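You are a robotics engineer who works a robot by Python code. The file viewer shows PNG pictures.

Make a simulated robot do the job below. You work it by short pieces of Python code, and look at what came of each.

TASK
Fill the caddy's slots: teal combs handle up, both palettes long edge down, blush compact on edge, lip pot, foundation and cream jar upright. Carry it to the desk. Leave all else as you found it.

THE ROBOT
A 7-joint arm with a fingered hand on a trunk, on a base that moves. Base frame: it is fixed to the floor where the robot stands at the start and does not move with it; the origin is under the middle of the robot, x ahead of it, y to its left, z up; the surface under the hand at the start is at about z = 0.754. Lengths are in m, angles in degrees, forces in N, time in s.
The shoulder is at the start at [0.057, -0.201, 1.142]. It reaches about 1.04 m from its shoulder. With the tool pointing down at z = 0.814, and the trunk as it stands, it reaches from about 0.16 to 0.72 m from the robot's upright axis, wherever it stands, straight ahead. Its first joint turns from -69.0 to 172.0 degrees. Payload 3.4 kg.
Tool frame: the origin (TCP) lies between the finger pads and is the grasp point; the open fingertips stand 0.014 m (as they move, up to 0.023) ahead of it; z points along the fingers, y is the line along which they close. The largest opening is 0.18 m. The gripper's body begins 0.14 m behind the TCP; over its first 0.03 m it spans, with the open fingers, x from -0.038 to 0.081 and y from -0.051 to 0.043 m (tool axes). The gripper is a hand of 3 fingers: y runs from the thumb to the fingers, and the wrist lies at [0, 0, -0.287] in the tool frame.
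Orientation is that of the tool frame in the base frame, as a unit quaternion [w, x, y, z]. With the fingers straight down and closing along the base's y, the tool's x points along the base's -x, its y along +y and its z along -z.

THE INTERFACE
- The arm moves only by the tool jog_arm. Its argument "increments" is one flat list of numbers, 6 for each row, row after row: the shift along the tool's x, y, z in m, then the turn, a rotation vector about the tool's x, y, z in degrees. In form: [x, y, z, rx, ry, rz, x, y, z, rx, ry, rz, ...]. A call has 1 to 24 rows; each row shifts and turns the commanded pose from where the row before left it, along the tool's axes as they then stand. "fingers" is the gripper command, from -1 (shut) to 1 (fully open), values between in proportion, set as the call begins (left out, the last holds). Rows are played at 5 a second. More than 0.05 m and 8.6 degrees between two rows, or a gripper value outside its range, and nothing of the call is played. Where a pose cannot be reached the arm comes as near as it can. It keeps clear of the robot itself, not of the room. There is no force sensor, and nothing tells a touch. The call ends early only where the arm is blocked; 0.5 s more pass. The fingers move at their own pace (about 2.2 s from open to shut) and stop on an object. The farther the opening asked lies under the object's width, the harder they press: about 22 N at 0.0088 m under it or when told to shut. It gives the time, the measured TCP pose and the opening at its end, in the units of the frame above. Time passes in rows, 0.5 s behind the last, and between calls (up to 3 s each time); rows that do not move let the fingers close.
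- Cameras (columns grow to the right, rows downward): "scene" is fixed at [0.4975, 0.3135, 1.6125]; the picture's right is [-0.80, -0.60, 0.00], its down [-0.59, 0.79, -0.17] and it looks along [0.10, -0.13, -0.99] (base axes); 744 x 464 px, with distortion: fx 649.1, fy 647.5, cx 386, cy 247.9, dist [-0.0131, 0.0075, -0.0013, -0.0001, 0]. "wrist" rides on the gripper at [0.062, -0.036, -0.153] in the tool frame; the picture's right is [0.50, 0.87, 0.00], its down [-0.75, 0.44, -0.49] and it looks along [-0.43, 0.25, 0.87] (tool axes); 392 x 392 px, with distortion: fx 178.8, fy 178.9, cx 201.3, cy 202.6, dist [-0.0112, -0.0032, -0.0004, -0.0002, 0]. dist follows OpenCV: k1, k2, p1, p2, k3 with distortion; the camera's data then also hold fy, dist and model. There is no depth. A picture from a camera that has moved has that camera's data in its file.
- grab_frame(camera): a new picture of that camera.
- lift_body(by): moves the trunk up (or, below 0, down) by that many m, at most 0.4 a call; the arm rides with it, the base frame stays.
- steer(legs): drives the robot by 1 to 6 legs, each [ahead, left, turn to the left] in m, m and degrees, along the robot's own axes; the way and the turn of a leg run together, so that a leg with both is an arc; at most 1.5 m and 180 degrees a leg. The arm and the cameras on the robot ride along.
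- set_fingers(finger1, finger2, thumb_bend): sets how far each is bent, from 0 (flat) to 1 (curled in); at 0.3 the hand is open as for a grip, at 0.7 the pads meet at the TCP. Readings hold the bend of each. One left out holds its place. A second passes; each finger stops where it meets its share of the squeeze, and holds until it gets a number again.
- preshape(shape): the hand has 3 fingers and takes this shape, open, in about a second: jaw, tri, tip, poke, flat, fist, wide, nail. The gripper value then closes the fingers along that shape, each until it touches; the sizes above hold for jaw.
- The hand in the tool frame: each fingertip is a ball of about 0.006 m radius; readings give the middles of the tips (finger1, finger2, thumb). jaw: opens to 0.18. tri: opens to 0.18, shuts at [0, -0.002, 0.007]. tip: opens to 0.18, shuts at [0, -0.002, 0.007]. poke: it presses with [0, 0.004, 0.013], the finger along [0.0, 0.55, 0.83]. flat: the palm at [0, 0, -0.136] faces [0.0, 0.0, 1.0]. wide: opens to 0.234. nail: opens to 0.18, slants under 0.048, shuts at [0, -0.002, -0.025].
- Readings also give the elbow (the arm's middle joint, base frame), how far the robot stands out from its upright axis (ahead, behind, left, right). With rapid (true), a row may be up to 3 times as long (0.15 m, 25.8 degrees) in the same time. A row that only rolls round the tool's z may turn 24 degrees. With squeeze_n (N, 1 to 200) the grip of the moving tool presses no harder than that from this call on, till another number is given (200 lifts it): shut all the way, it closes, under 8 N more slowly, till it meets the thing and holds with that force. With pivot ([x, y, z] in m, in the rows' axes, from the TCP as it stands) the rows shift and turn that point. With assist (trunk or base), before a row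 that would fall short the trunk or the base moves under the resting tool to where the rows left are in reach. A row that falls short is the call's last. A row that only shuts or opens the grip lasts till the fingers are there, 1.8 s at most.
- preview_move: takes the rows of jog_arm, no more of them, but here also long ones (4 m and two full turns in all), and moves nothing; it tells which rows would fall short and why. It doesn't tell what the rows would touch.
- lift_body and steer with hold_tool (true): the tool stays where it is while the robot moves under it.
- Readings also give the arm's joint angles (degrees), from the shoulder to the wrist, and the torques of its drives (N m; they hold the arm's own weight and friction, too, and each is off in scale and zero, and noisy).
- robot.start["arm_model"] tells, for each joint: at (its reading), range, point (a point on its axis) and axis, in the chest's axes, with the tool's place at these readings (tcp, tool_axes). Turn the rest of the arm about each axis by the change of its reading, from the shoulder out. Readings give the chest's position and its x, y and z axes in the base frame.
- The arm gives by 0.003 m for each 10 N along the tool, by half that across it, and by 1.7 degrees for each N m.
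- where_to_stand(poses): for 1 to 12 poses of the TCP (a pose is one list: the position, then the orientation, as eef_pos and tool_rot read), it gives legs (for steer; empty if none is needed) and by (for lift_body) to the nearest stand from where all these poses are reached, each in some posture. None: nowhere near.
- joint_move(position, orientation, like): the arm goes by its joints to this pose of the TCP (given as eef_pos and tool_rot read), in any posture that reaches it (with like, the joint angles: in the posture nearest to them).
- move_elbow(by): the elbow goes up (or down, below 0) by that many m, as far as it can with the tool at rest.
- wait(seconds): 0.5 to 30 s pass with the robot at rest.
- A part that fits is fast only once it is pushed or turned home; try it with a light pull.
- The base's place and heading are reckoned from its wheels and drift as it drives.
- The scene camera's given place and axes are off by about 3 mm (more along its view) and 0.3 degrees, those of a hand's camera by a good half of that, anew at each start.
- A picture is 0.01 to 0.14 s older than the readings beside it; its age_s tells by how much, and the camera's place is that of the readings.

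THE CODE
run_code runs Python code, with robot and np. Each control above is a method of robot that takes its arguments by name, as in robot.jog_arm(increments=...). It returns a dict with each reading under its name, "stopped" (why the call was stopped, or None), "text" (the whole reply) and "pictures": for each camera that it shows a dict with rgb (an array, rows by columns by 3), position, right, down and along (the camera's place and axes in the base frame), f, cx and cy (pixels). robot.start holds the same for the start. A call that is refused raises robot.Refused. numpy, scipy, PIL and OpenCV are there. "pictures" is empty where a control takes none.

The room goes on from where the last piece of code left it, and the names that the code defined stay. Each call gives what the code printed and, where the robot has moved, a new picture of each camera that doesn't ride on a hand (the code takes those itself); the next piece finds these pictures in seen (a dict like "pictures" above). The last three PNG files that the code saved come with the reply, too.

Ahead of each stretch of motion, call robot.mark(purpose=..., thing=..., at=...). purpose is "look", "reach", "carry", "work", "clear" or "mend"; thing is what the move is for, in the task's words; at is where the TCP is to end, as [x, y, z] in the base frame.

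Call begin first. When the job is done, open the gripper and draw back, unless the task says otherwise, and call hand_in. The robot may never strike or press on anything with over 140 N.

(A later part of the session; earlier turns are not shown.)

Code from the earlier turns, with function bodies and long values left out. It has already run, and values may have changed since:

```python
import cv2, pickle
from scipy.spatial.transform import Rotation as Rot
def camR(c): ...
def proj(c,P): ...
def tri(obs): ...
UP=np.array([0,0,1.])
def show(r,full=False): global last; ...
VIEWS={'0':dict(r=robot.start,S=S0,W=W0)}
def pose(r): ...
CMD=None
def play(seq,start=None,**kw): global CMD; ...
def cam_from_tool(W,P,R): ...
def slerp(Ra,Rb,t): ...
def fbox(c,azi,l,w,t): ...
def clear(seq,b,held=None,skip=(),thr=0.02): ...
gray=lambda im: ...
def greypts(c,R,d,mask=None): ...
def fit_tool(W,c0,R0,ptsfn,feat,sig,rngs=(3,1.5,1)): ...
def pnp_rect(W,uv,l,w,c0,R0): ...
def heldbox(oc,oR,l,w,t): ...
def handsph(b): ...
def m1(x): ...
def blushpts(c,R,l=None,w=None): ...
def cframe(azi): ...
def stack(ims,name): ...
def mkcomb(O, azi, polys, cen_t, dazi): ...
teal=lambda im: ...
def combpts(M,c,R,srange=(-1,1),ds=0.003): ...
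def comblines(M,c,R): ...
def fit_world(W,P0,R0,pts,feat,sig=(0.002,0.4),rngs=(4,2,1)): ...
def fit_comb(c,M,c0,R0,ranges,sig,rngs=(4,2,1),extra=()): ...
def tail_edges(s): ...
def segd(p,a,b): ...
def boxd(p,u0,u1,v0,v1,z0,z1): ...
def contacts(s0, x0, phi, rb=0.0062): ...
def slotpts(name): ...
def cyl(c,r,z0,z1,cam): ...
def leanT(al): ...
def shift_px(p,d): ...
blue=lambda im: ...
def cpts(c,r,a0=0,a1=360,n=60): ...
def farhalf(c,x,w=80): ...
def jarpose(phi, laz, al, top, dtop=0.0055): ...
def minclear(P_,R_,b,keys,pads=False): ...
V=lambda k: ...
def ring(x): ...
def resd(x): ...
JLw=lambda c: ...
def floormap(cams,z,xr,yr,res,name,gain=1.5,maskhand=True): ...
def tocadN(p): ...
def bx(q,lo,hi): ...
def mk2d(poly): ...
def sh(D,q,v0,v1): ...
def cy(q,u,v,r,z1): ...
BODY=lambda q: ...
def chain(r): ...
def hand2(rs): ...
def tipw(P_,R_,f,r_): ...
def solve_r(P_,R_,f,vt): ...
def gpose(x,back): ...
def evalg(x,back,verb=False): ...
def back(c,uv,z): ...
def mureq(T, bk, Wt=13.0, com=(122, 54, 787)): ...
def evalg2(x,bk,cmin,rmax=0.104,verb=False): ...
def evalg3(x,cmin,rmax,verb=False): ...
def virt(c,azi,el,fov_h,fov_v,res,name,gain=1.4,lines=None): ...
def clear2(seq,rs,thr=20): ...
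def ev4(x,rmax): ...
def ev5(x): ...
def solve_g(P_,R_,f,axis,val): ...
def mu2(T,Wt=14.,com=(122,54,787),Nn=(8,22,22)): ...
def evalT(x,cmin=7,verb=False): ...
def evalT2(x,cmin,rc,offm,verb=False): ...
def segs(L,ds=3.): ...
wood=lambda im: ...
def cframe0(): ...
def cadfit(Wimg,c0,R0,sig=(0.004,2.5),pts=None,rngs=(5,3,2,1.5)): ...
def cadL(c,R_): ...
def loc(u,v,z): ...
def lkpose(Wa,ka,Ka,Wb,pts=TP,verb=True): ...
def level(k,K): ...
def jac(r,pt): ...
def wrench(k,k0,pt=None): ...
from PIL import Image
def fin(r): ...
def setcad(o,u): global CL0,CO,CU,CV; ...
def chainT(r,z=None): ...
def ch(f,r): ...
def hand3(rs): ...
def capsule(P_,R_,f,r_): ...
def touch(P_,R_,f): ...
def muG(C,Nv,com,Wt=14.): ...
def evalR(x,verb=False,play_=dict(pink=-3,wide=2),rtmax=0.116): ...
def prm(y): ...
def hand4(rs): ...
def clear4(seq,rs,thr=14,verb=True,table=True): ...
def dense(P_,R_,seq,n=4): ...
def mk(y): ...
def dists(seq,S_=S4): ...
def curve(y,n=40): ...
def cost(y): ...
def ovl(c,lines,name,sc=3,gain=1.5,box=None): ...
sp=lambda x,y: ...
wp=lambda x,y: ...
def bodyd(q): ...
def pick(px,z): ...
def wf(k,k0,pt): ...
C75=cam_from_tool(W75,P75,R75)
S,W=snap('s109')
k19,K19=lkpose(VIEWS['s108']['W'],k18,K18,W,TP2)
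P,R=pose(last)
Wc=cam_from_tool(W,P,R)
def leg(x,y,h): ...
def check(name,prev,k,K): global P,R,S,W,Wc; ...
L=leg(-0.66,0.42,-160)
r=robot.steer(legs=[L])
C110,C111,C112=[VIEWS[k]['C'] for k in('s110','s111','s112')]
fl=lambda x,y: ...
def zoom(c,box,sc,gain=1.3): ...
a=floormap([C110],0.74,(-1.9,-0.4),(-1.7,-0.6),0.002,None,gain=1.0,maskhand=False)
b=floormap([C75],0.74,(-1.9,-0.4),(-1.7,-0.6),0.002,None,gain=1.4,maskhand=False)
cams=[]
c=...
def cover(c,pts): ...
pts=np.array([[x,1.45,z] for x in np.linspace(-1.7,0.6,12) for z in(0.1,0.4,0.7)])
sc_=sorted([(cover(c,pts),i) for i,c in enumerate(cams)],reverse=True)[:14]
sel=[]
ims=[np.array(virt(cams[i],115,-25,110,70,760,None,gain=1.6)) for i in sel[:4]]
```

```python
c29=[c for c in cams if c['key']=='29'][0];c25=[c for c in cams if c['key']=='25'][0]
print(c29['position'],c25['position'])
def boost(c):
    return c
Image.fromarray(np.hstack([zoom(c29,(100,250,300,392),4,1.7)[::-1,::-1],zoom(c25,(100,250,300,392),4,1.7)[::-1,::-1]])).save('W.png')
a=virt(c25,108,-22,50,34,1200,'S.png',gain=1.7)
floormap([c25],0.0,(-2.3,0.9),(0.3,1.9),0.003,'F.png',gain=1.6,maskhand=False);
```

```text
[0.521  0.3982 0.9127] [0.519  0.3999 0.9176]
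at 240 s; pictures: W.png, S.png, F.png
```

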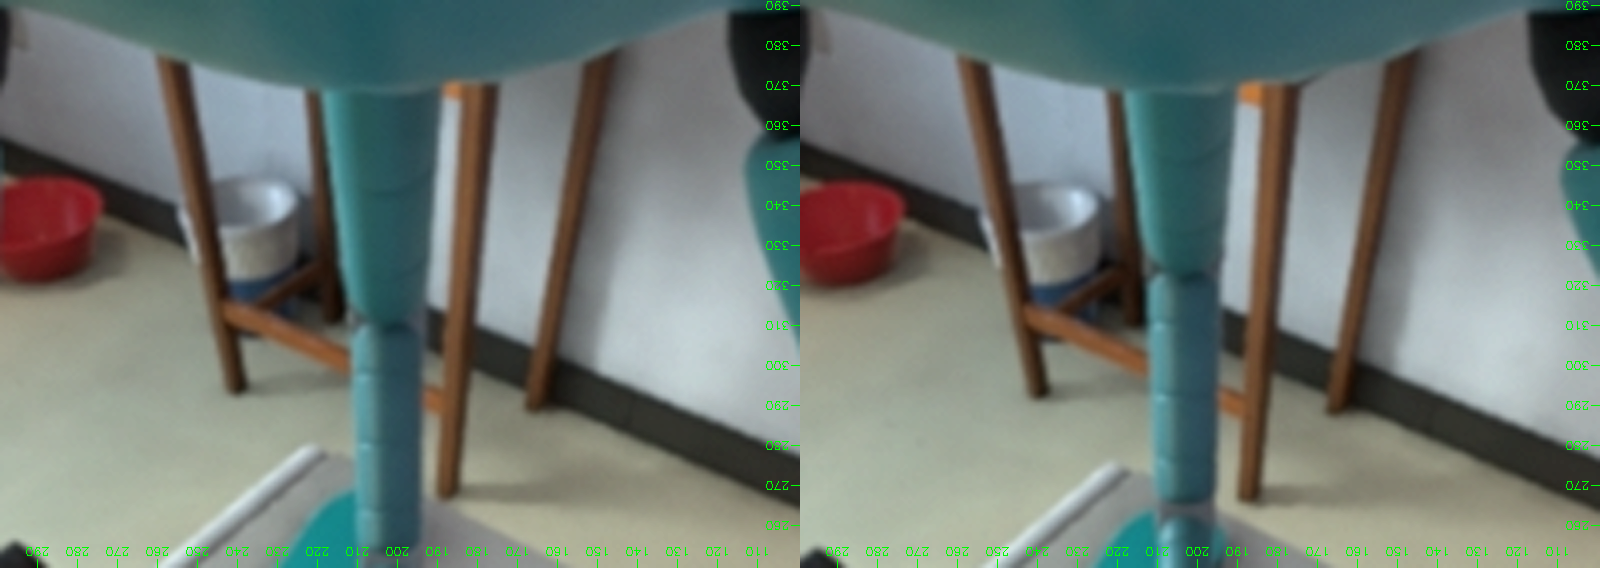

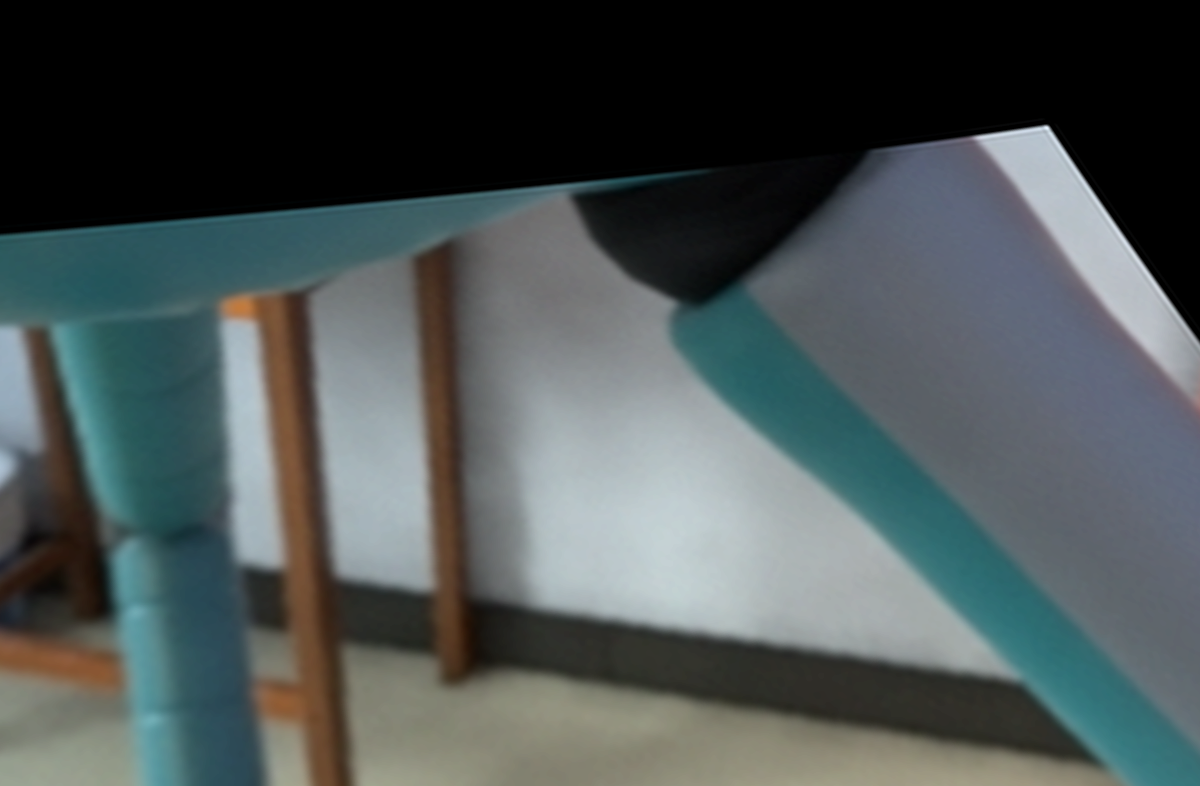

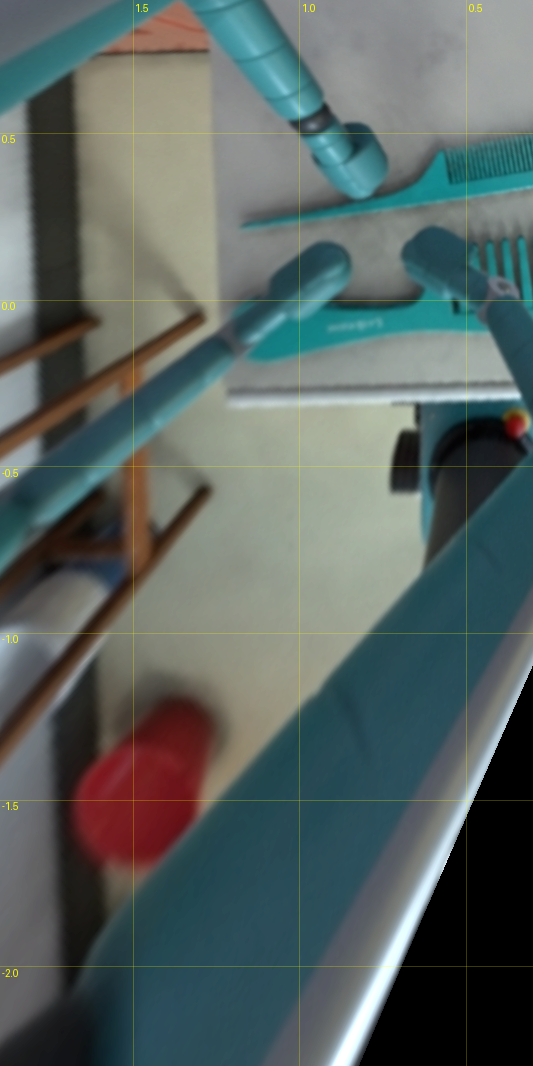

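```python
L=leg(-0.62,0.35,-235);print(L)
robot.mark(purpose='look',thing='desk',at=[-0.74,0.99,0.876])
r=robot.steer(legs=[L]);show(r);print(fin(r),r['joint torques'])
k23,K23=check('s113','s109',k19,K19)
Image.fromarray(cv2.resize(W['rgb'],None,fx=3,fy=3,interpolation=cv2.INTER_CUBIC)[::-1,::-1]).save('W.png')
floormap([Wc],0.75,(-1.0,0.4),(0.7,1.9),0.0015,'S.png',gain=1.2,maskhand=False);
```

```text
[-0.06460947475524009, 0.06367828161026422, -74.30000000000001]
t 243.4 pos [-0.7439, 0.9857, 0.8757] q [-0.043, -0.278, 0.948, 0.15] w 0.1159 stopped None
  joints [88.1, 59.4, -102.9, 119.8, 62.4, -70.1, 69.0] elbow [-0.3414, 0.8499, 1.2173] base [-0.6193, 0.3439, 124.8]
  bend [0.68, 0.69, 0.33] tips [[0.0049, 0.0126, 0.0047], [-0.0025, 0.013, 0.0063], [0.0003, -0.1151, -0.0058]]
r  10.5 l  8.5 z  4.7 | r   8.7 l-10.0 z  6.3 | r 115.1 l  0.3 z -5.8 [27.44, -0.03, 18.32, 1.14, -2.05, 0.45, 0.05]
 shift mm (u,-v,z) [-0.9  0.7  0.7] rot [ 0.77  0.79 -0.05] res px 0.7
 tilt deg 1.96 up [ 0.028 -0.02   0.999] bottom corners z (BL,BR,FR,FL) [0.8292, 0.8261, 0.8224, 0.8254]
[[ 118.9    2.7   47.3]
 [ 126.4    3.4   46. ]
 [ 122.9 -122.9   22. ]]
at 243 s; pictures: scene, W.png, S.png
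```

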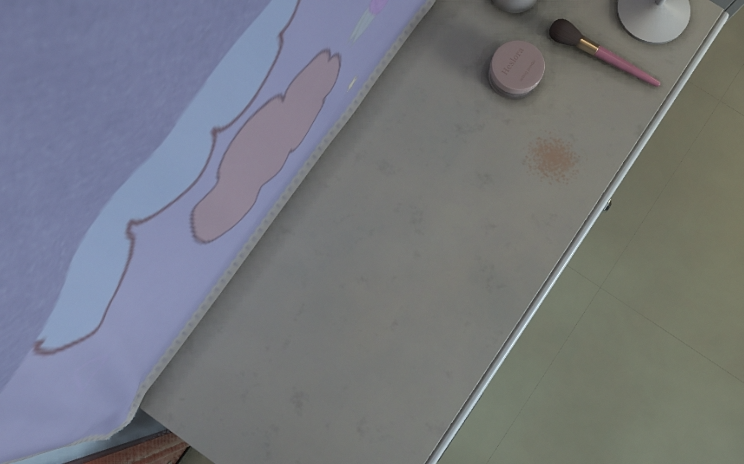

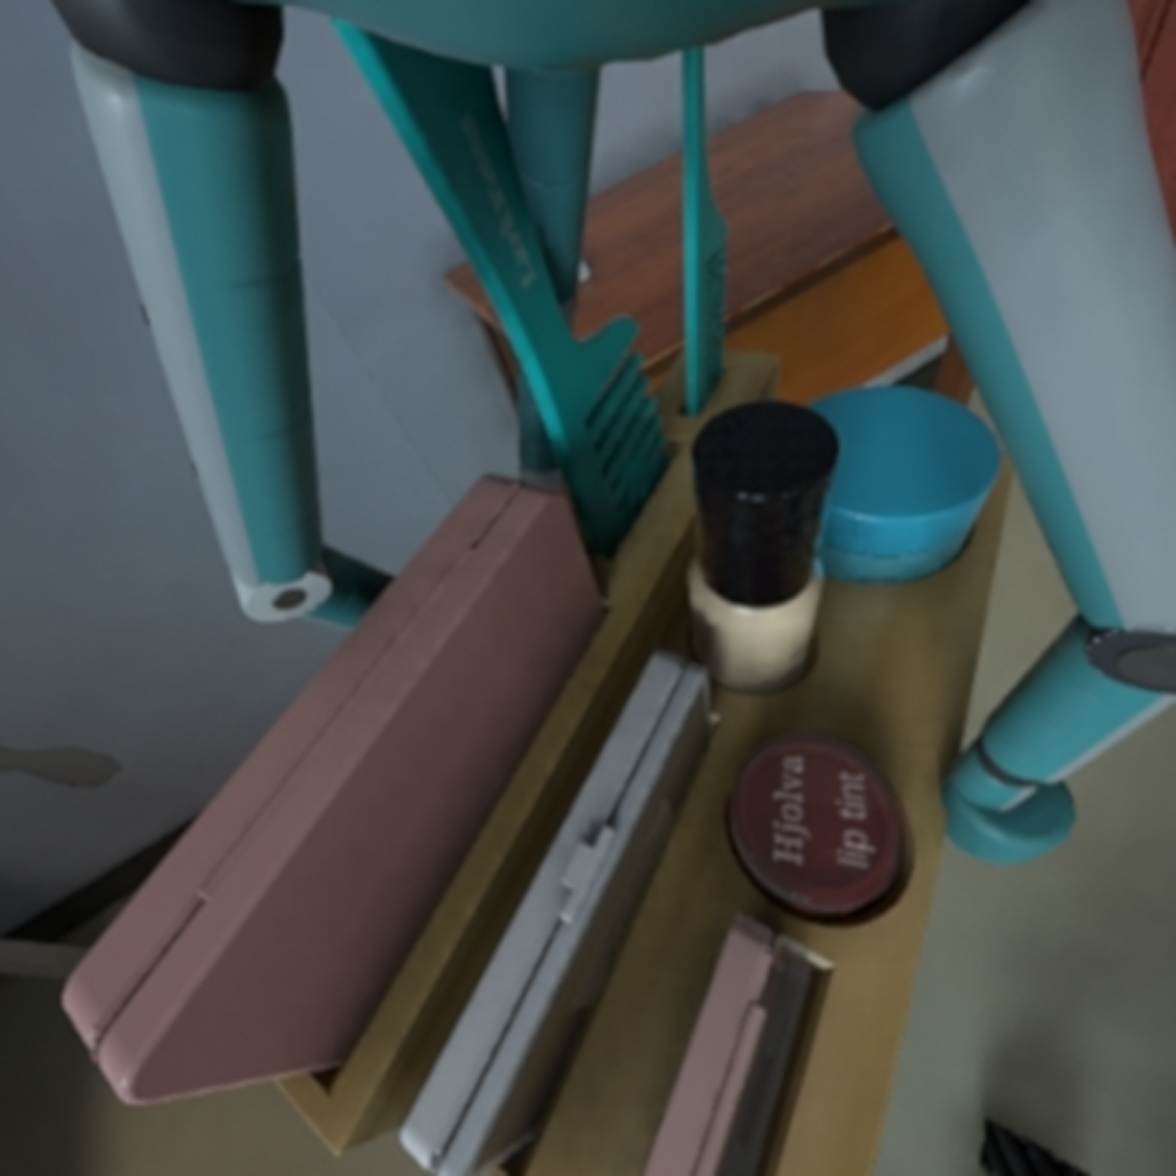

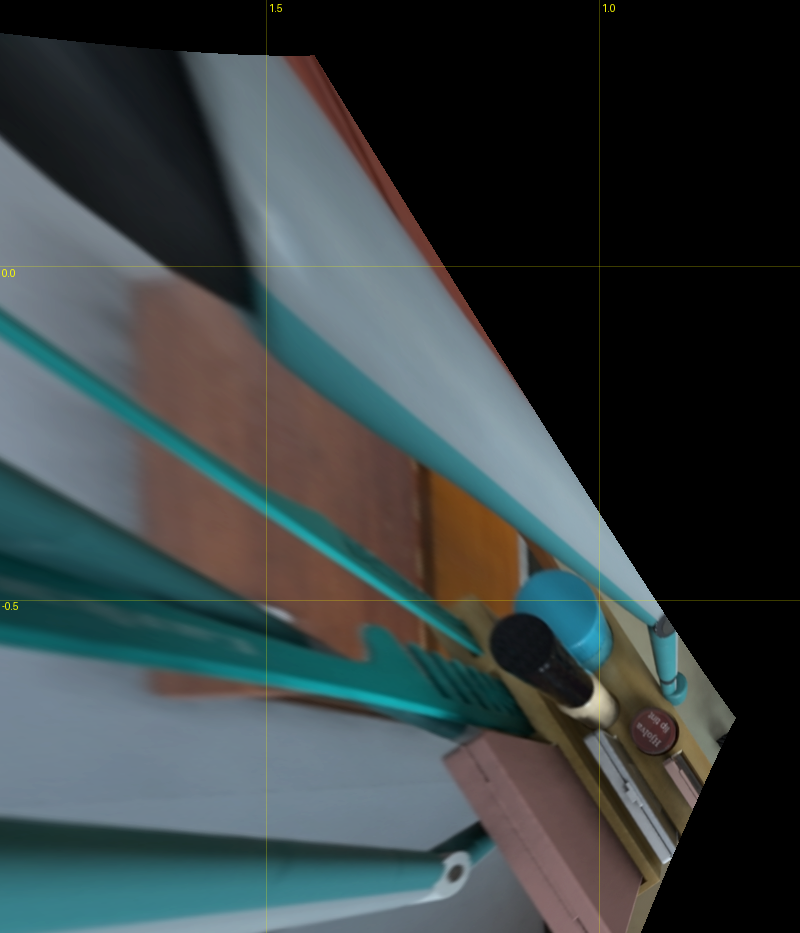

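```python
L=leg(-0.565,0.62,90);print(L)
robot.mark(purpose='carry',thing='caddy',at=[-0.30,1.44,0.81])
r=robot.steer(legs=[L]);show(r);print(fin(r),r['joint torques'])
k24,K24=check('s114','s109',k19,K19)
Image.fromarray(cv2.resize(W['rgb'],None,fx=3,fy=3,interpolation=cv2.INTER_CUBIC)[::-1,::-1]).save('W.png')
a=floormap([Wc],0.76,(-0.8,0.2),(1.0,1.9),0.0012,None,gain=1.3,maskhand=False);b=floormap([VIEWS['s113']['C']],0.76,(-0.8,0.2),(1.0,1.9),0.0012,None,gain=1.3,maskhand=False)
Image.fromarray(np.hstack([np.array(a),np.array(b)])).save('S.png')
```

```text
[0.2510692673126057, -0.13646841622228928, -34.8]
t 246.0 pos [-0.3141, 1.2296, 0.8757] q [0.004, 0.011, 0.988, 0.155] w 0.1159 stopped None
  joints [88.1, 59.4, -102.9, 119.9, 62.3, -70.1, 69.0] elbow [-0.0553, 0.8908, 1.2182] base [-0.5685, 0.6303, 91.0]
  bend [0.68, 0.69, 0.33] tips [[0.0049, 0.0126, 0.0047], [-0.0015, 0.0133, 0.0065], [0.0003, -0.1151, -0.0058]]
r  10.5 l  8.5 z  4.7 | r   7.9 l-10.8 z  6.5 | r 115.1 l  0.3 z -5.8 [26.32, 0.81, 18.67, 0.61, -1.94, 0.54, -0.08]
 shift mm (u,-v,z) [ 0.2  0.7 -1.6] rot [-0.06  0.07  0.37] res px 0.33
 tilt deg 0.88 up [-0.003 -0.015  1.   ] bottom corners z (BL,BR,FR,FL) [0.8242, 0.8248, 0.823, 0.8224]
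[[ 118.7    2.4   50.6]
 [ 125.1    3.5   49.1]
 [ 121.4 -122.9   23.4]]
at 246 s; pictures: scene, W.png, S.png
```

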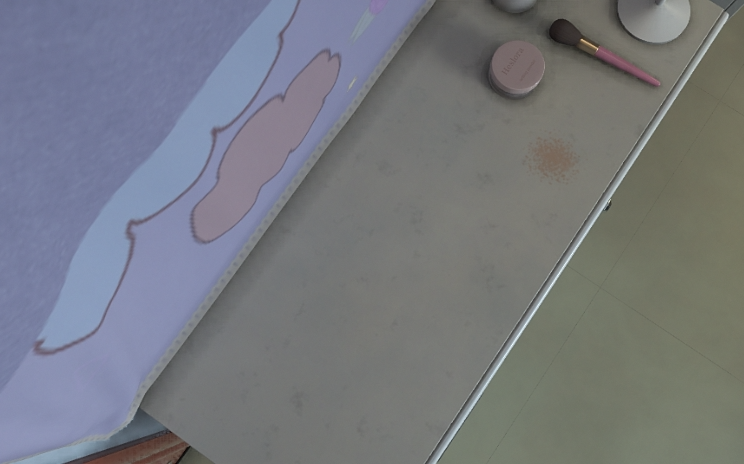

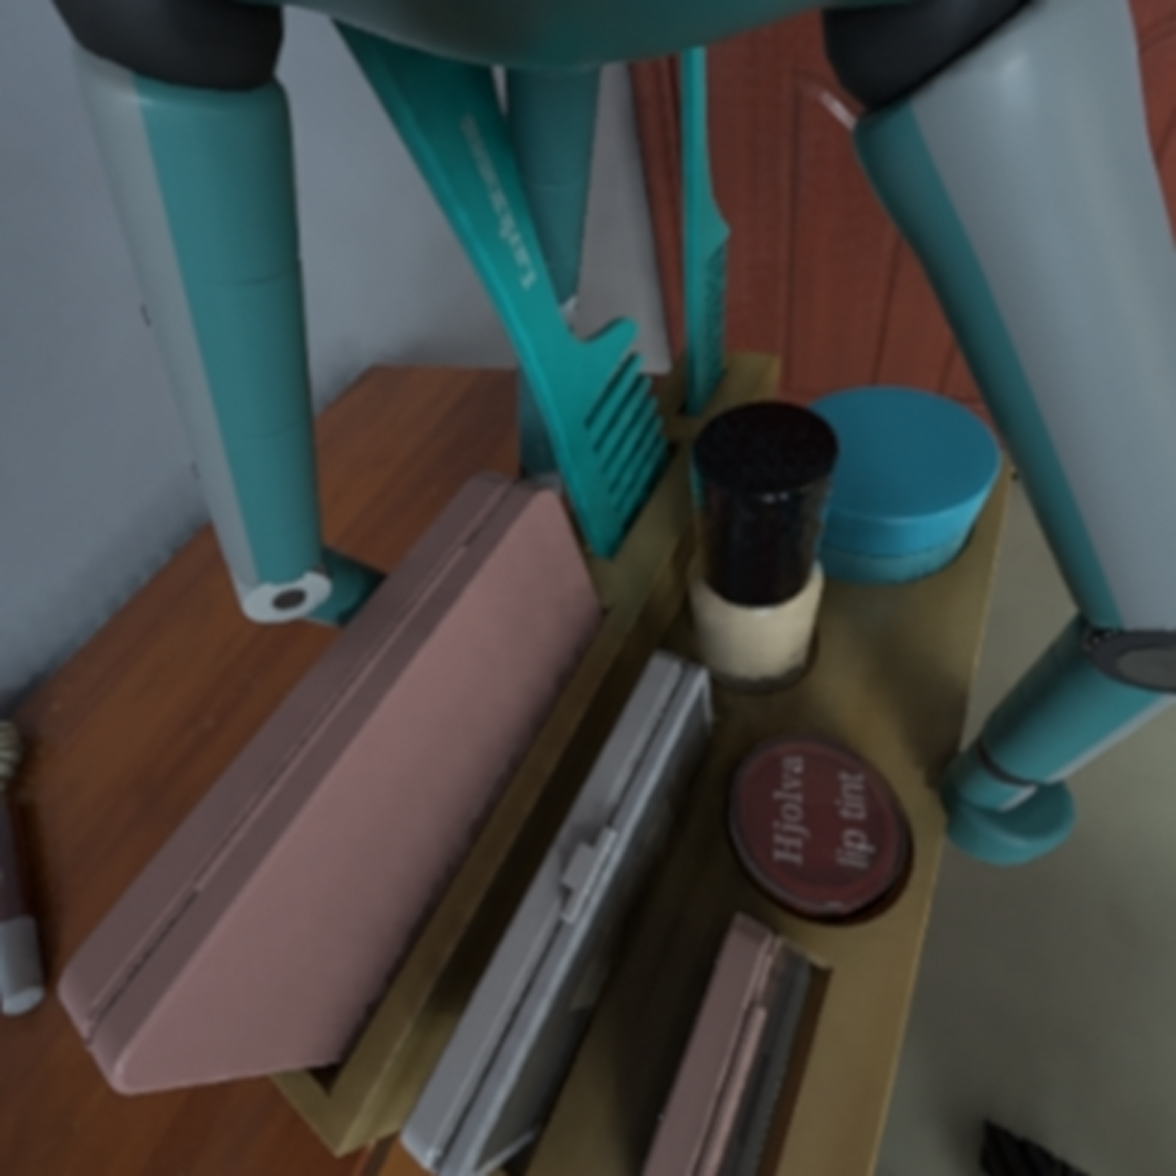

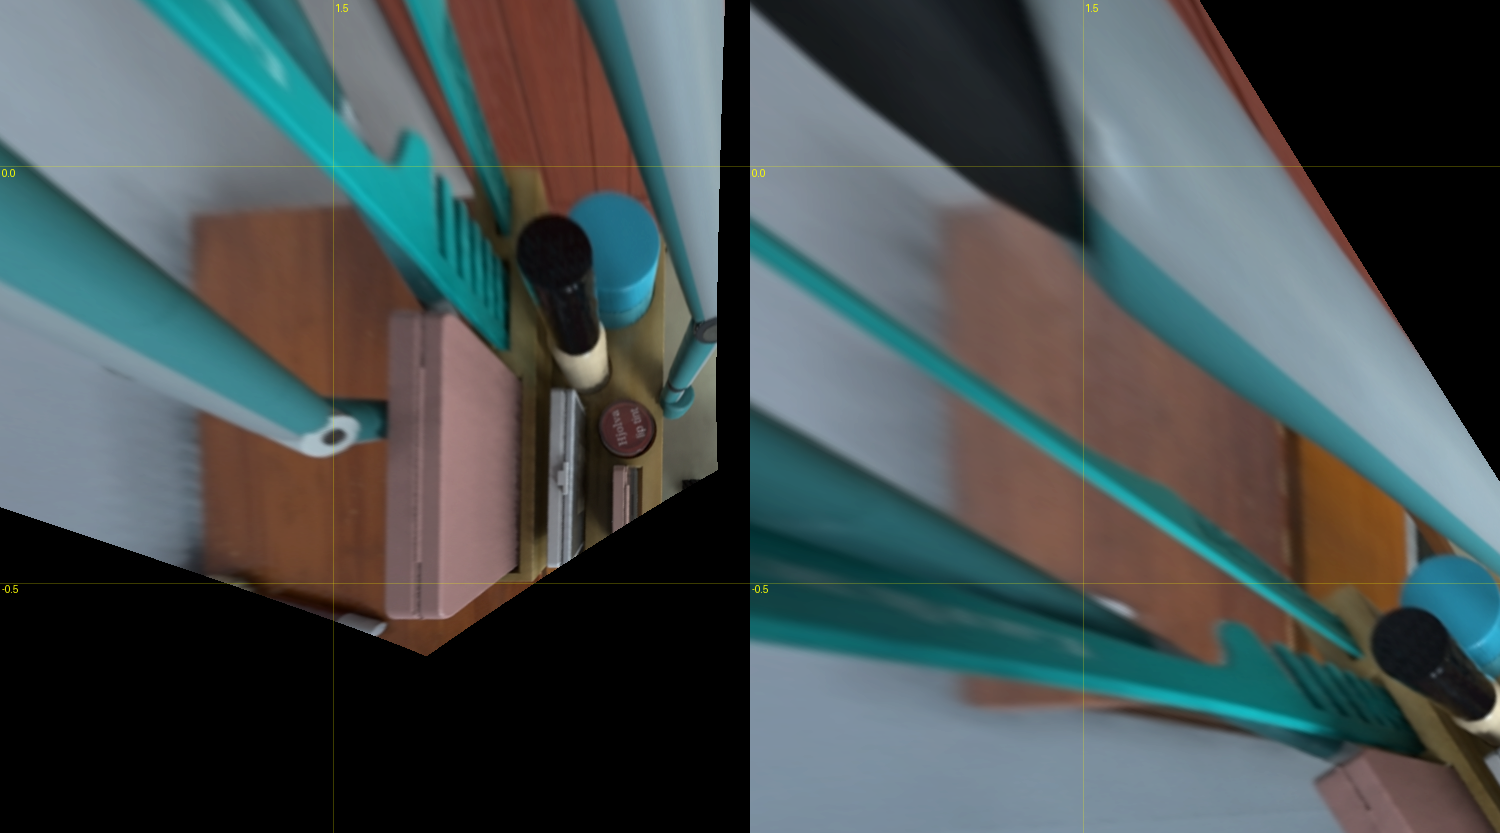

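```python
print(tri([(VIEWS['s114']['C'],fl(372,367)),(VIEWS['s113']['C'],fl(808,93))]))
r=robot.steer(legs=[[0.24,0.015,0]]);show(r);print(fin(r),r['joint torques'])
k25,K25=check('s115','s114',k24,K24)
print('caddy corners',[(P+R@(k25+K25@np.array(p))).round(3).tolist() for p in([0,0,0],[0.2426,0,0],[0.2426,-0.118,0],[0,-0.118,0])])
Image.fromarray(cv2.resize(W['rgb'],None,fx=3,fy=3,interpolation=cv2.INTER_CUBIC)[::-1,::-1]).save('W.png')
a=floormap([Wc],0.76,(-0.8,0.2),(1.0,1.9),0.0012,None,gain=1.3,maskhand=False);b=floormap([VIEWS['s114']['C']],0.76,(-0.8,0.2),(1.0,1.9),0.0012,None,gain=1.3,maskhand=False)
Image.fromarray(np.hstack([np.array(a),np.array(b)])).save('S.png')
```

```text
(array([-0.0752,  1.6393,  0.7688]), [array([-1.4, -0.6]), array([0.7, 0.8])])
t 248.1 pos [-0.3318, 1.4681, 0.8755] q [0.004, 0.011, 0.988, 0.155] w 0.1164 stopped None
  joints [88.1, 59.4, -102.9, 119.9, 62.4, -70.1, 69.0] elbow [-0.0727, 1.1298, 1.2208] base [-0.5867, 0.8687, 91.1]
  bend [0.68, 0.69, 0.33] tips [[0.0049, 0.0126, 0.0047], [-0.0015, 0.0133, 0.0065], [0.0003, -0.1151, -0.0058]]
r  10.5 l  8.5 z  4.7 | r   7.9 l-10.8 z  6.5 | r 115.1 l  0.3 z -5.8 [26.83, -0.4, 18.72, 0.73, -1.96, 0.31, 0.06]
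 shift mm (u,-v,z) [0.1 0.  0.2] rot [ 0.12 -0.09 -0.04] res px 0.07
 tilt deg 1.02 up [-0.004 -0.017  1.   ] bottom corners z (BL,BR,FR,FL) [0.8241, 0.8251, 0.823, 0.822]
[[ 118.6    2.4   50.2]
 [ 125.     3.5   48.7]
 [ 121.3 -122.9   23.3]]
caddy corners [[-0.455, 1.481, 0.824], [-0.212, 1.479, 0.825], [-0.213, 1.361, 0.823], [-0.456, 1.363, 0.822]]
at 248 s; pictures: scene, W.png, S.png
```

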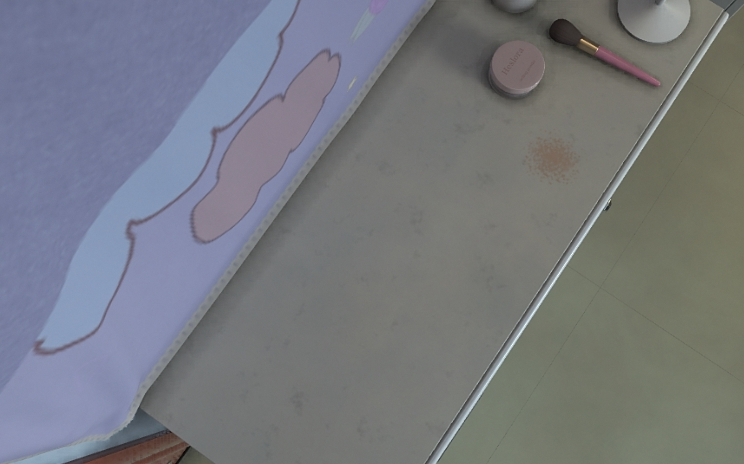

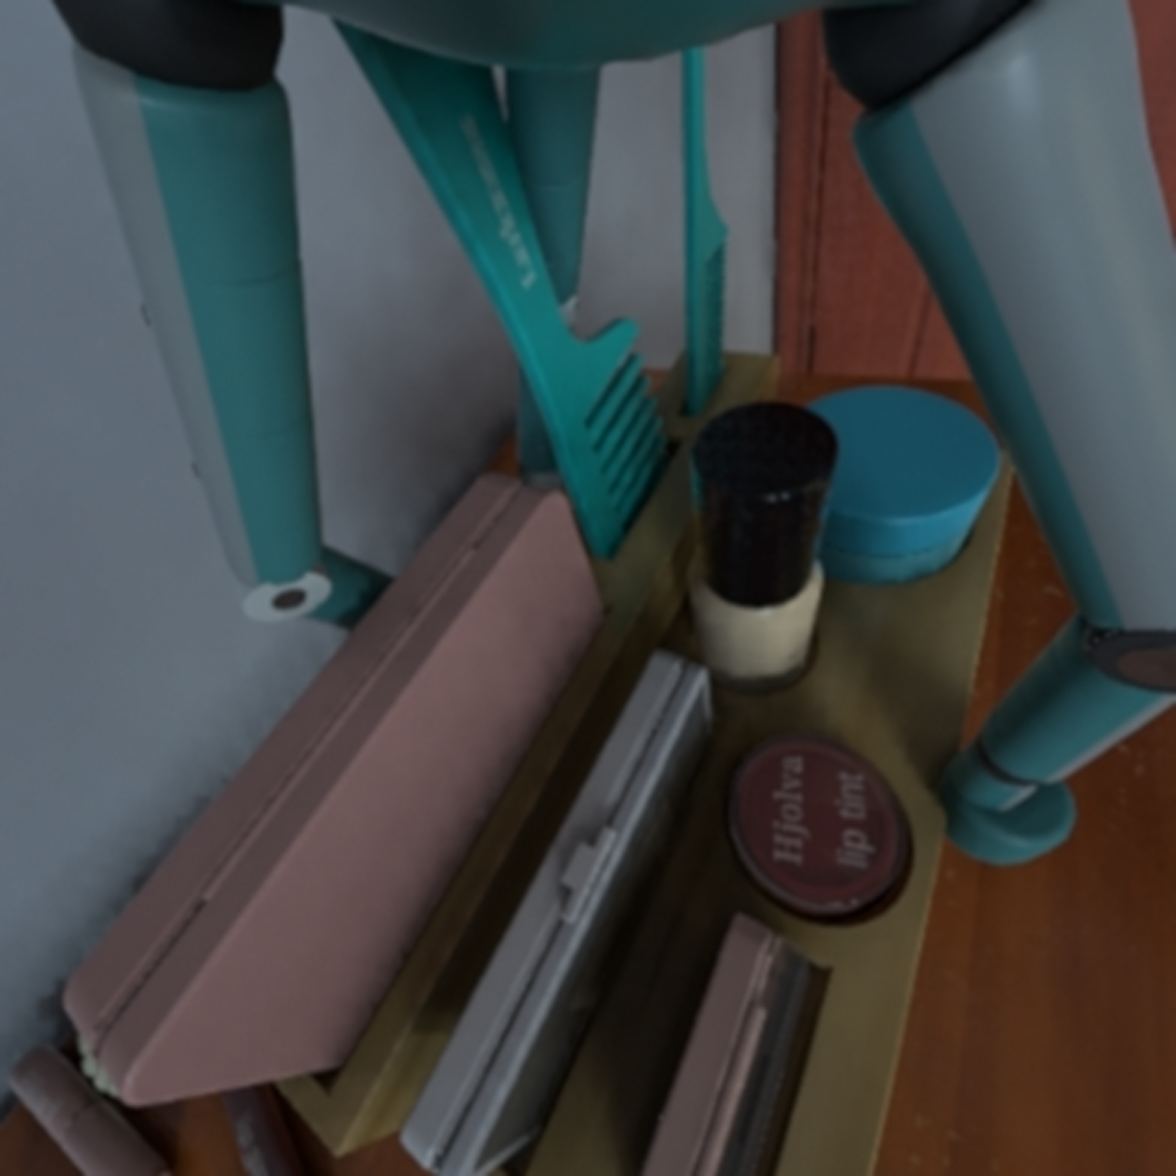

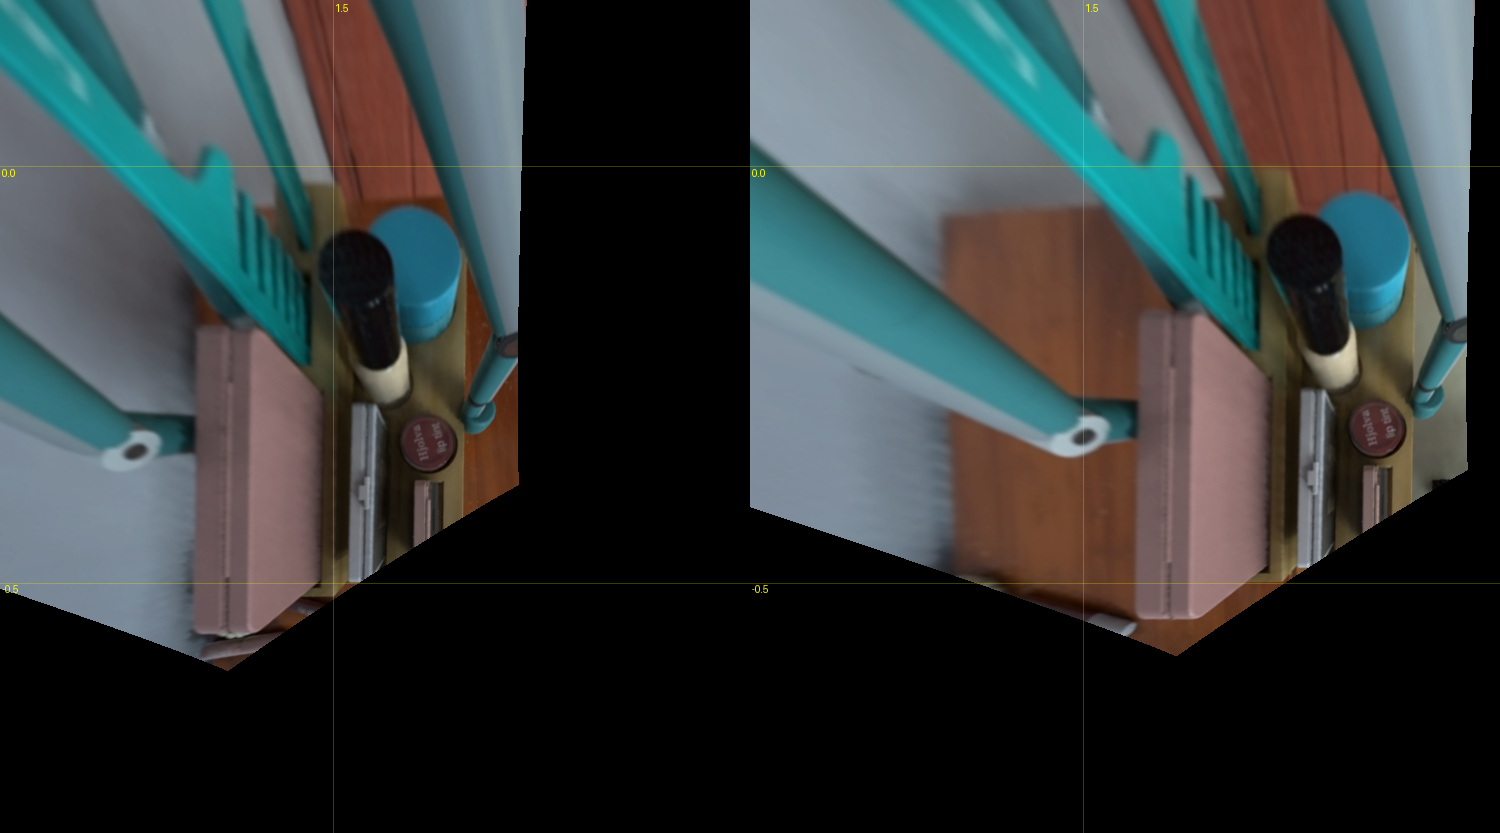

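```python
P115,R115=pose(last);C115=Wc
upc=R115@K25[:,2];RL=Rot.from_rotvec(np.cross(upc,UP)*0.8).as_matrix()@R115
robot.mark(purpose='carry',thing='caddy',at=[float(P115[0]),float(P115[1]),0.812])
seq=[(P115-UP*d/1000,slerp(R115,RL,d/46)) for d in(5,15,27,37,43,46)]
r=play(seq,start=(P115,R115));print(fin(r),r['joint torques'])
k26,K26=check('s116','s115',k25,K25);wrench('s116','s115')
# desk height from parallax: compare top views of the desk in both pictures
def patch(c,z,xr,yr,res=0.0007):
    XX,YY=np.meshgrid(np.arange(*xr,res),np.arange(*yr,res));uv=proj(c,np.c_[XX.ravel(),YY.ravel(),np.full(XX.size,z)]).astype(np.float32)
    g=cv2.remap(c['rgb'].astype(np.float32).mean(2),uv[:,0].reshape(XX.shape),uv[:,1].reshape(XX.shape),cv2.INTER_CUBIC);return g,uv
Image.fromarray(cv2.resize(W['rgb'],None,fx=3,fy=3,interpolation=cv2.INTER_CUBIC)[::-1,::-1]).save('W.png')
a=floormap([Wc],0.765,(-0.65,0.0),(1.2,1.72),0.0007,None,gain=2.2,maskhand=False);b=floormap([C115],0.765,(-0.65,0.0),(1.2,1.72),0.0007,None,gain=2.2,maskhand=False)
Image.fromarray(np.hstack([np.array(a),np.array(b)])).save('S.png')
```

```text
t 250.1 pos [-0.3312, 1.4691, 0.8291] q [0.001, 0.011, 0.989, 0.15] w 0.1164 stopped None
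  joints [83.4, 57.9, -103.9, 116.7, 58.6, -66.5, 69.5] elbow [-0.0776, 1.1367, 1.1981] base [-0.5868, 0.8686, 91.1]
  bend [0.68, 0.69, 0.33] tips [[0.0049, 0.0126, 0.0047], [-0.0015, 0.0133, 0.0065], [-0.0001, -0.1138, -0.0053]]
  err mm [ 0.6  1.  -0.4] deg [0.21 0.15 0.05] rows 6
r  10.5 l  8.5 z  4.7 | r   7.9 l-10.8 z  6.5 | r 113.8 l -0.1 z -5.3 [27.15, 0.71, 18.44, 1.57, -1.92, 0.38, 0.04]
 shift mm (u,-v,z) [ 0.   0.1 -0.1] rot [ 0.1   0.04 -0.03] res px 0.03
 tilt deg 0.53 up [ 0.002 -0.009  1.   ] bottom corners z (BL,BR,FR,FL) [0.7783, 0.7777, 0.7767, 0.7773]
[[ 118.5    2.4   50.3]
 [ 124.9    3.5   48.8]
 [ 121.8 -121.6   23.5]]
s116 force by hand [ 0.2 -1.3  1. ] torque [0.2  0.14 0.06] res [ 0.13  1.02 -0.45  0.41 -0.02  0.03  0.  ]
at 250 s; pictures: scene, W.png, S.png
```

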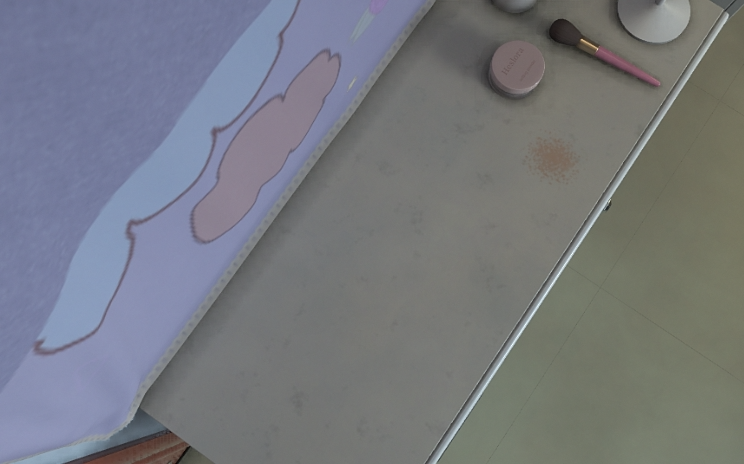

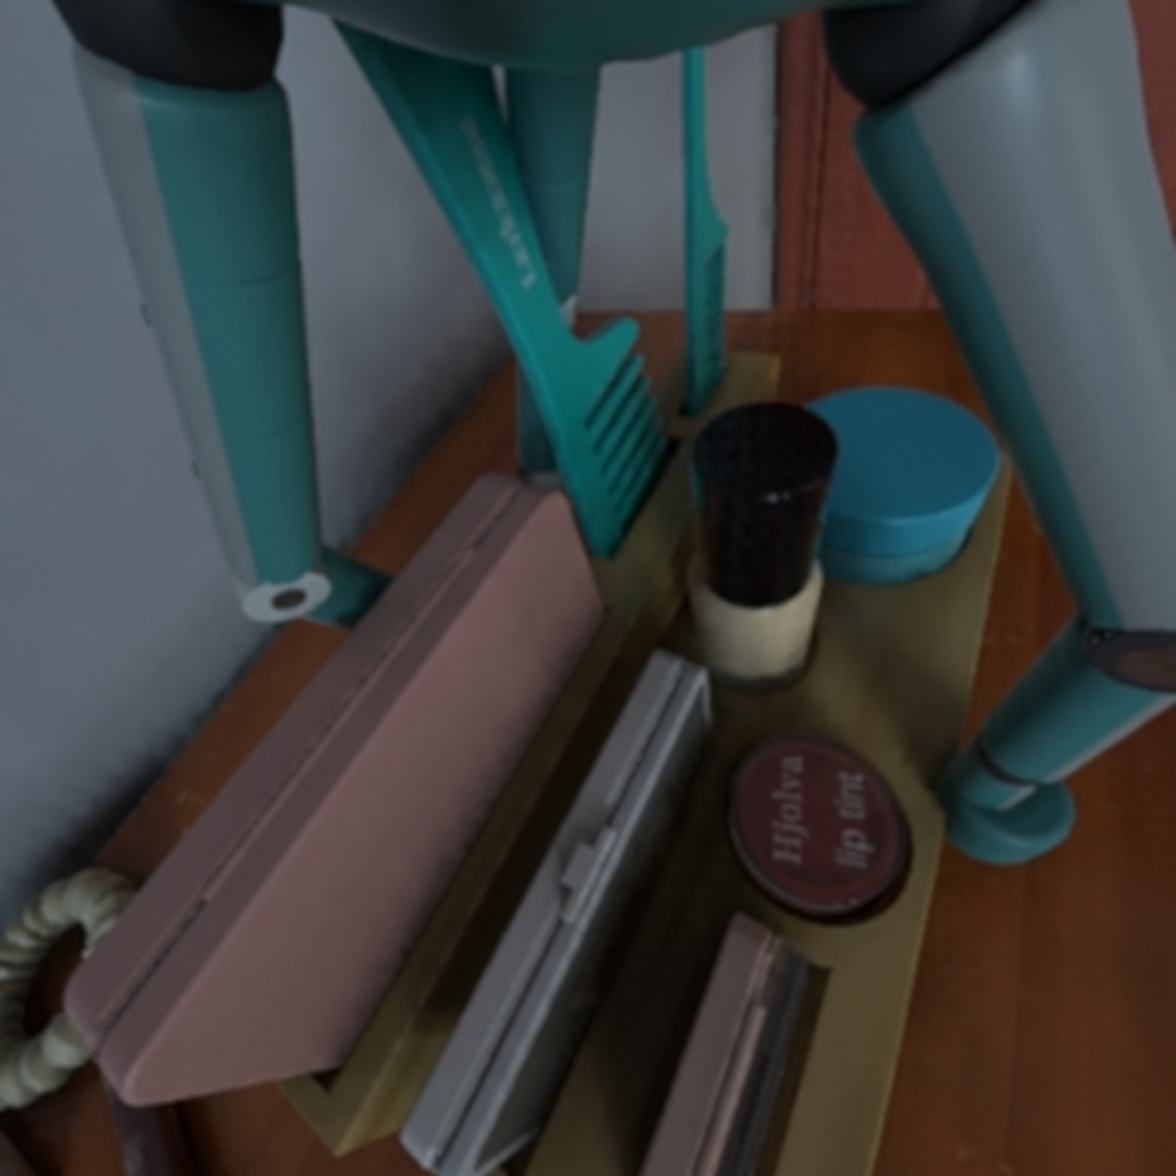

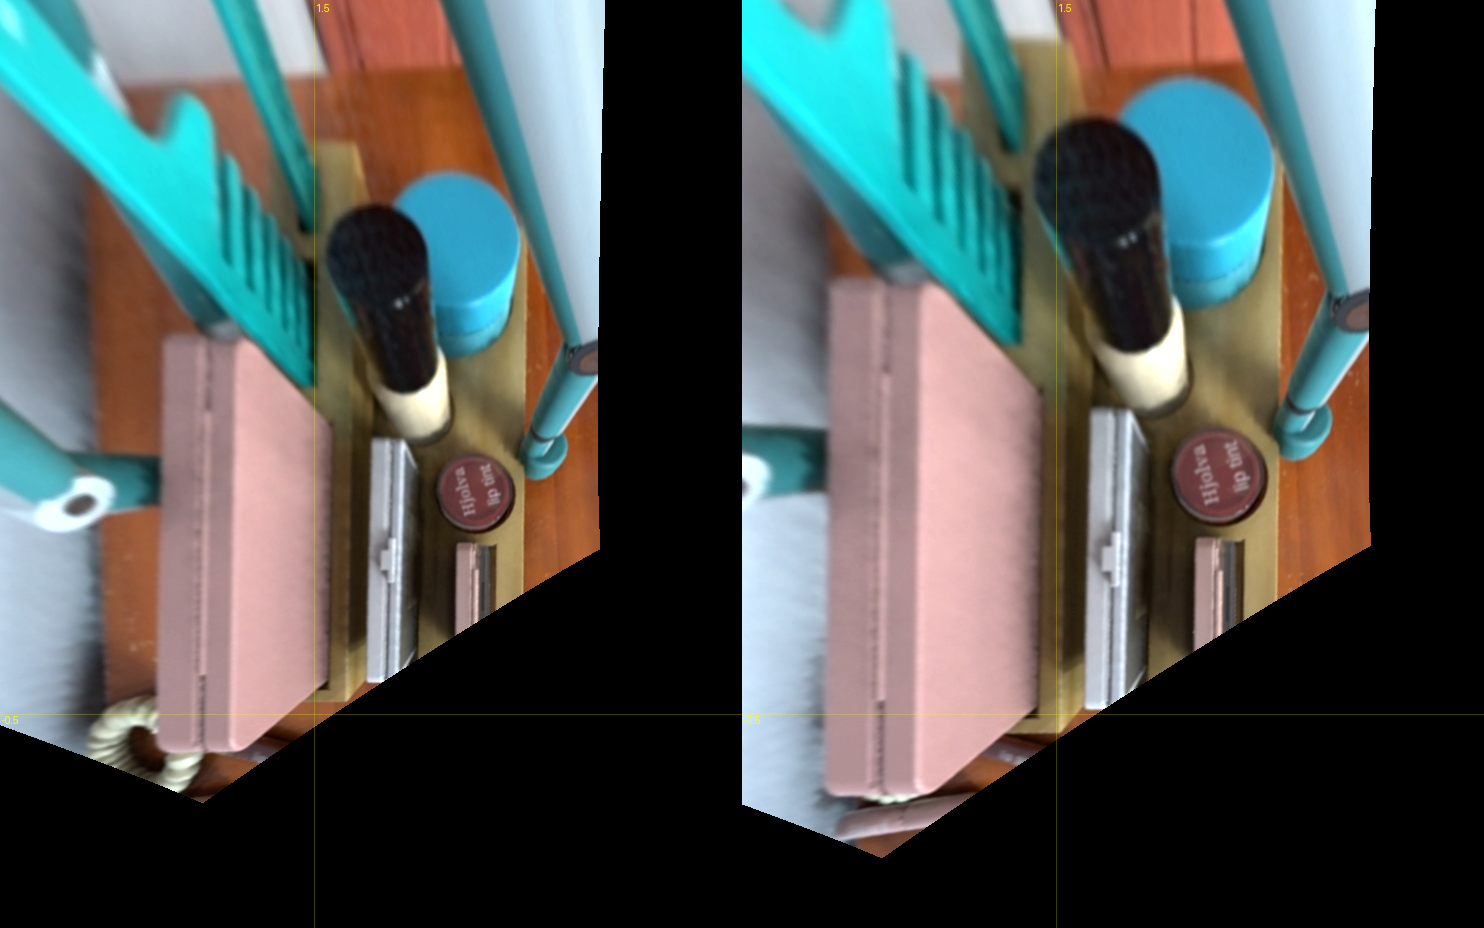

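```python
Pd=CMD[0].copy()
r=play([(Pd-UP*d/1000,RL) for d in(4,9,13,16,18.5,21)],start=CMD);print(fin(r),r['joint torques'])
k27,K27=check('s117','s116',k26,K26);wrench('s117','s116')
Image.fromarray(cv2.resize(W['rgb'],None,fx=2,fy=2,interpolation=cv2.INTER_CUBIC)[::-1,::-1]).save('W.png')
```

```text
t 251.6 pos [-0.3325, 1.4692, 0.8193] q [0.002, 0.009, 0.99, 0.138] w 0.1164 stopped None
  joints [82.5, 56.7, -103.8, 114.6, 59.7, -66.2, 68.3] elbow [-0.0863, 1.1414, 1.1921] base [-0.5868, 0.8687, 91.1]
  bend [0.68, 0.69, 0.33] tips [[0.0049, 0.0126, 0.0047], [-0.0015, 0.0133, 0.0065], [-0.0001, -0.1138, -0.0053]]
  err mm [-0.7  1.1 10.8] deg [-1.17  0.01  0.26] rows 6
r  10.5 l  8.5 z  4.7 | r   7.9 l-10.8 z  6.5 | r 113.8 l -0.1 z -5.3 [14.65, 0.26, 6.97, 2.91, 0.81, 0.08, 0.05]
 shift mm (u,-v,z) [-0.2  0.3  1.5] rot [-0.78  0.24  0.28] res px 0.14
 tilt deg 1.67 up [0.004 0.029 1.   ] bottom corners z (BL,BR,FR,FL) [0.7693, 0.7682, 0.7716, 0.7727]
[[ 118.9    1.7   49.5]
 [ 125.3    2.8   48.1]
 [ 121.7 -121.9   21. ]]
s117 force by hand [ -1.4  -4.2 -22.7] torque [ 0.38 -0.2   0.07] res [ 0.65  0.39 -1.37  0.83 -0.07  0.01  0.02]
at 252 s; pictures: scene, W.png
```

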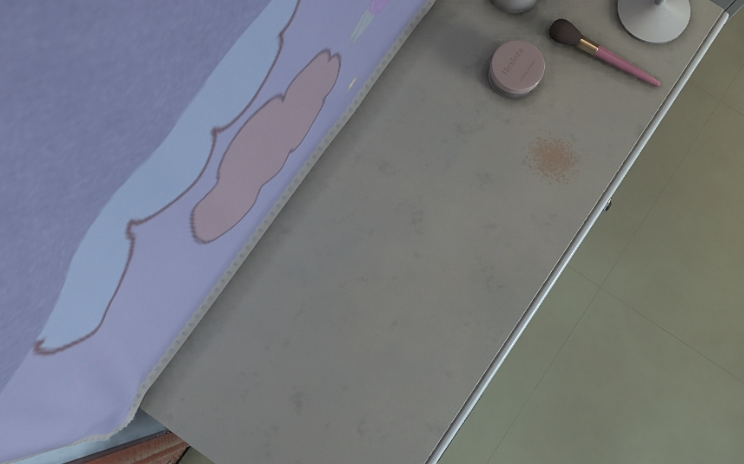

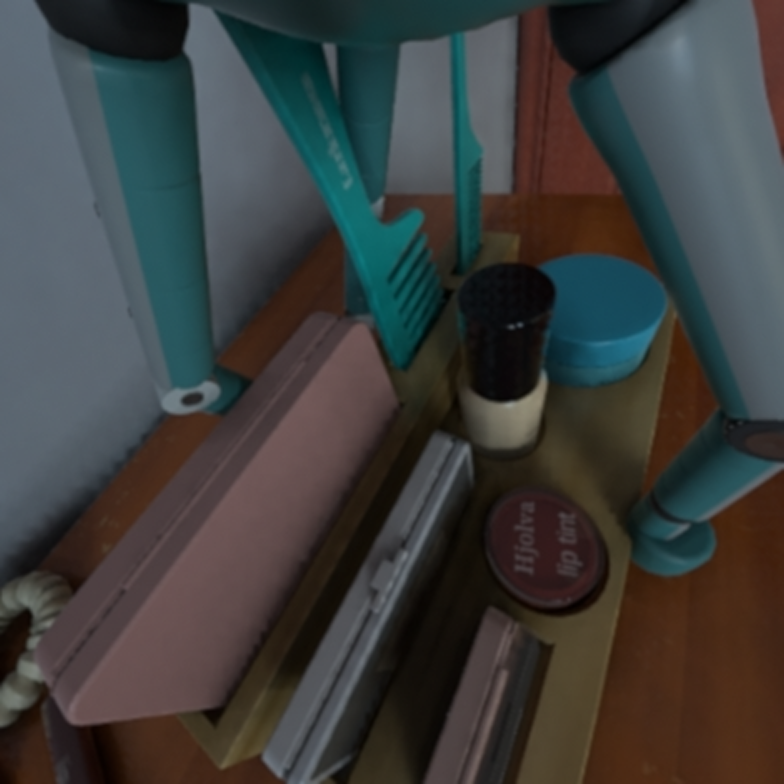

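```python
robot.mark(purpose='clear',thing='caddy',at=[float(P[0]),float(P[1]-0.1),0.96])
r=play([(CMD[0]+UP*d/1000,RL) for d in(4,8)],start=CMD);print(fin(r),r['joint torques'])
r=robot.set_fingers(finger1=0.42,finger2=0.49);show(r);print(fin(r),r['joint torques'])
k28,K28=check('s118','s117',k27,K27);wrench('s118','s116')
ovl(Wc,cadL(P+R@k28,R@K28),'W.png',3,gain=1.7)
```

```text
t 252.4 pos [-0.3331, 1.4689, 0.8211] q [0.002, 0.01, 0.99, 0.142] w 0.1163 stopped None
  joints [82.4, 57.1, -103.6, 115.2, 59.1, -66.4, 68.8] elbow [-0.0817, 1.1393, 1.1961] base [-0.5868, 0.8685, 91.1]
  bend [0.68, 0.69, 0.33] tips [[0.0049, 0.0126, 0.0047], [-0.0015, 0.0133, 0.0065], [-0.0001, -0.1138, -0.0053]]
  err mm [-1.3  0.8  4.6] deg [-0.71  0.03  0.15] rows 2
r  10.5 l  8.5 z  4.7 | r   7.9 l-10.8 z  6.5 | r 113.8 l -0.1 z -5.3 [21.25, 1.88, 12.37, 2.69, -0.66, 0.03, 0.13]
t 253.6 pos [-0.3348, 1.4634, 0.8211] q [0.003, 0.008, 0.991, 0.137] w 0.1291 stopped None
  joints [82.6, 57.1, -103.6, 115.4, 59.9, -66.7, 68.5] elbow [-0.0817, 1.1393, 1.1961] base [-0.5868, 0.8685, 91.1]
  bend [0.46, 0.52, 0.34] tips [[0.0529, 0.0322, 0.0084], [-0.0378, 0.0293, 0.0065], [0.0001, -0.1017, 0.0018]]
r  61.9 l  1.4 z  8.4 | r  47.4 l -6.5 z  6.5 | r 101.7 l  0.1 z  1.8 [24.66, 1.8, 15.03, -2.24, -2.55, 0.8, 0.12]
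 shift mm (u,-v,z) [ 2.1 -1.8 15.1] rot [-4.89 -9.15 -1.33] res px 5.03
 tilt deg 11.24 up [-0.156  0.117  0.981] bottom corners z (BL,BR,FR,FL) [0.7619, 0.8003, 0.8139, 0.7755]
[[  70.9   21.1   51.8]
 [ 160.7   18.6   38.5]
 [ 117.5 -104.8   -0.7]]
s118 force by hand [  2.3   8.  -12.9] torque [ 0.01  0.13 -0.19] res [ 0.87  0.24 -0.7  -0.02  0.01  0.02  0.01]
at 254 s; pictures: scene, W.png
```

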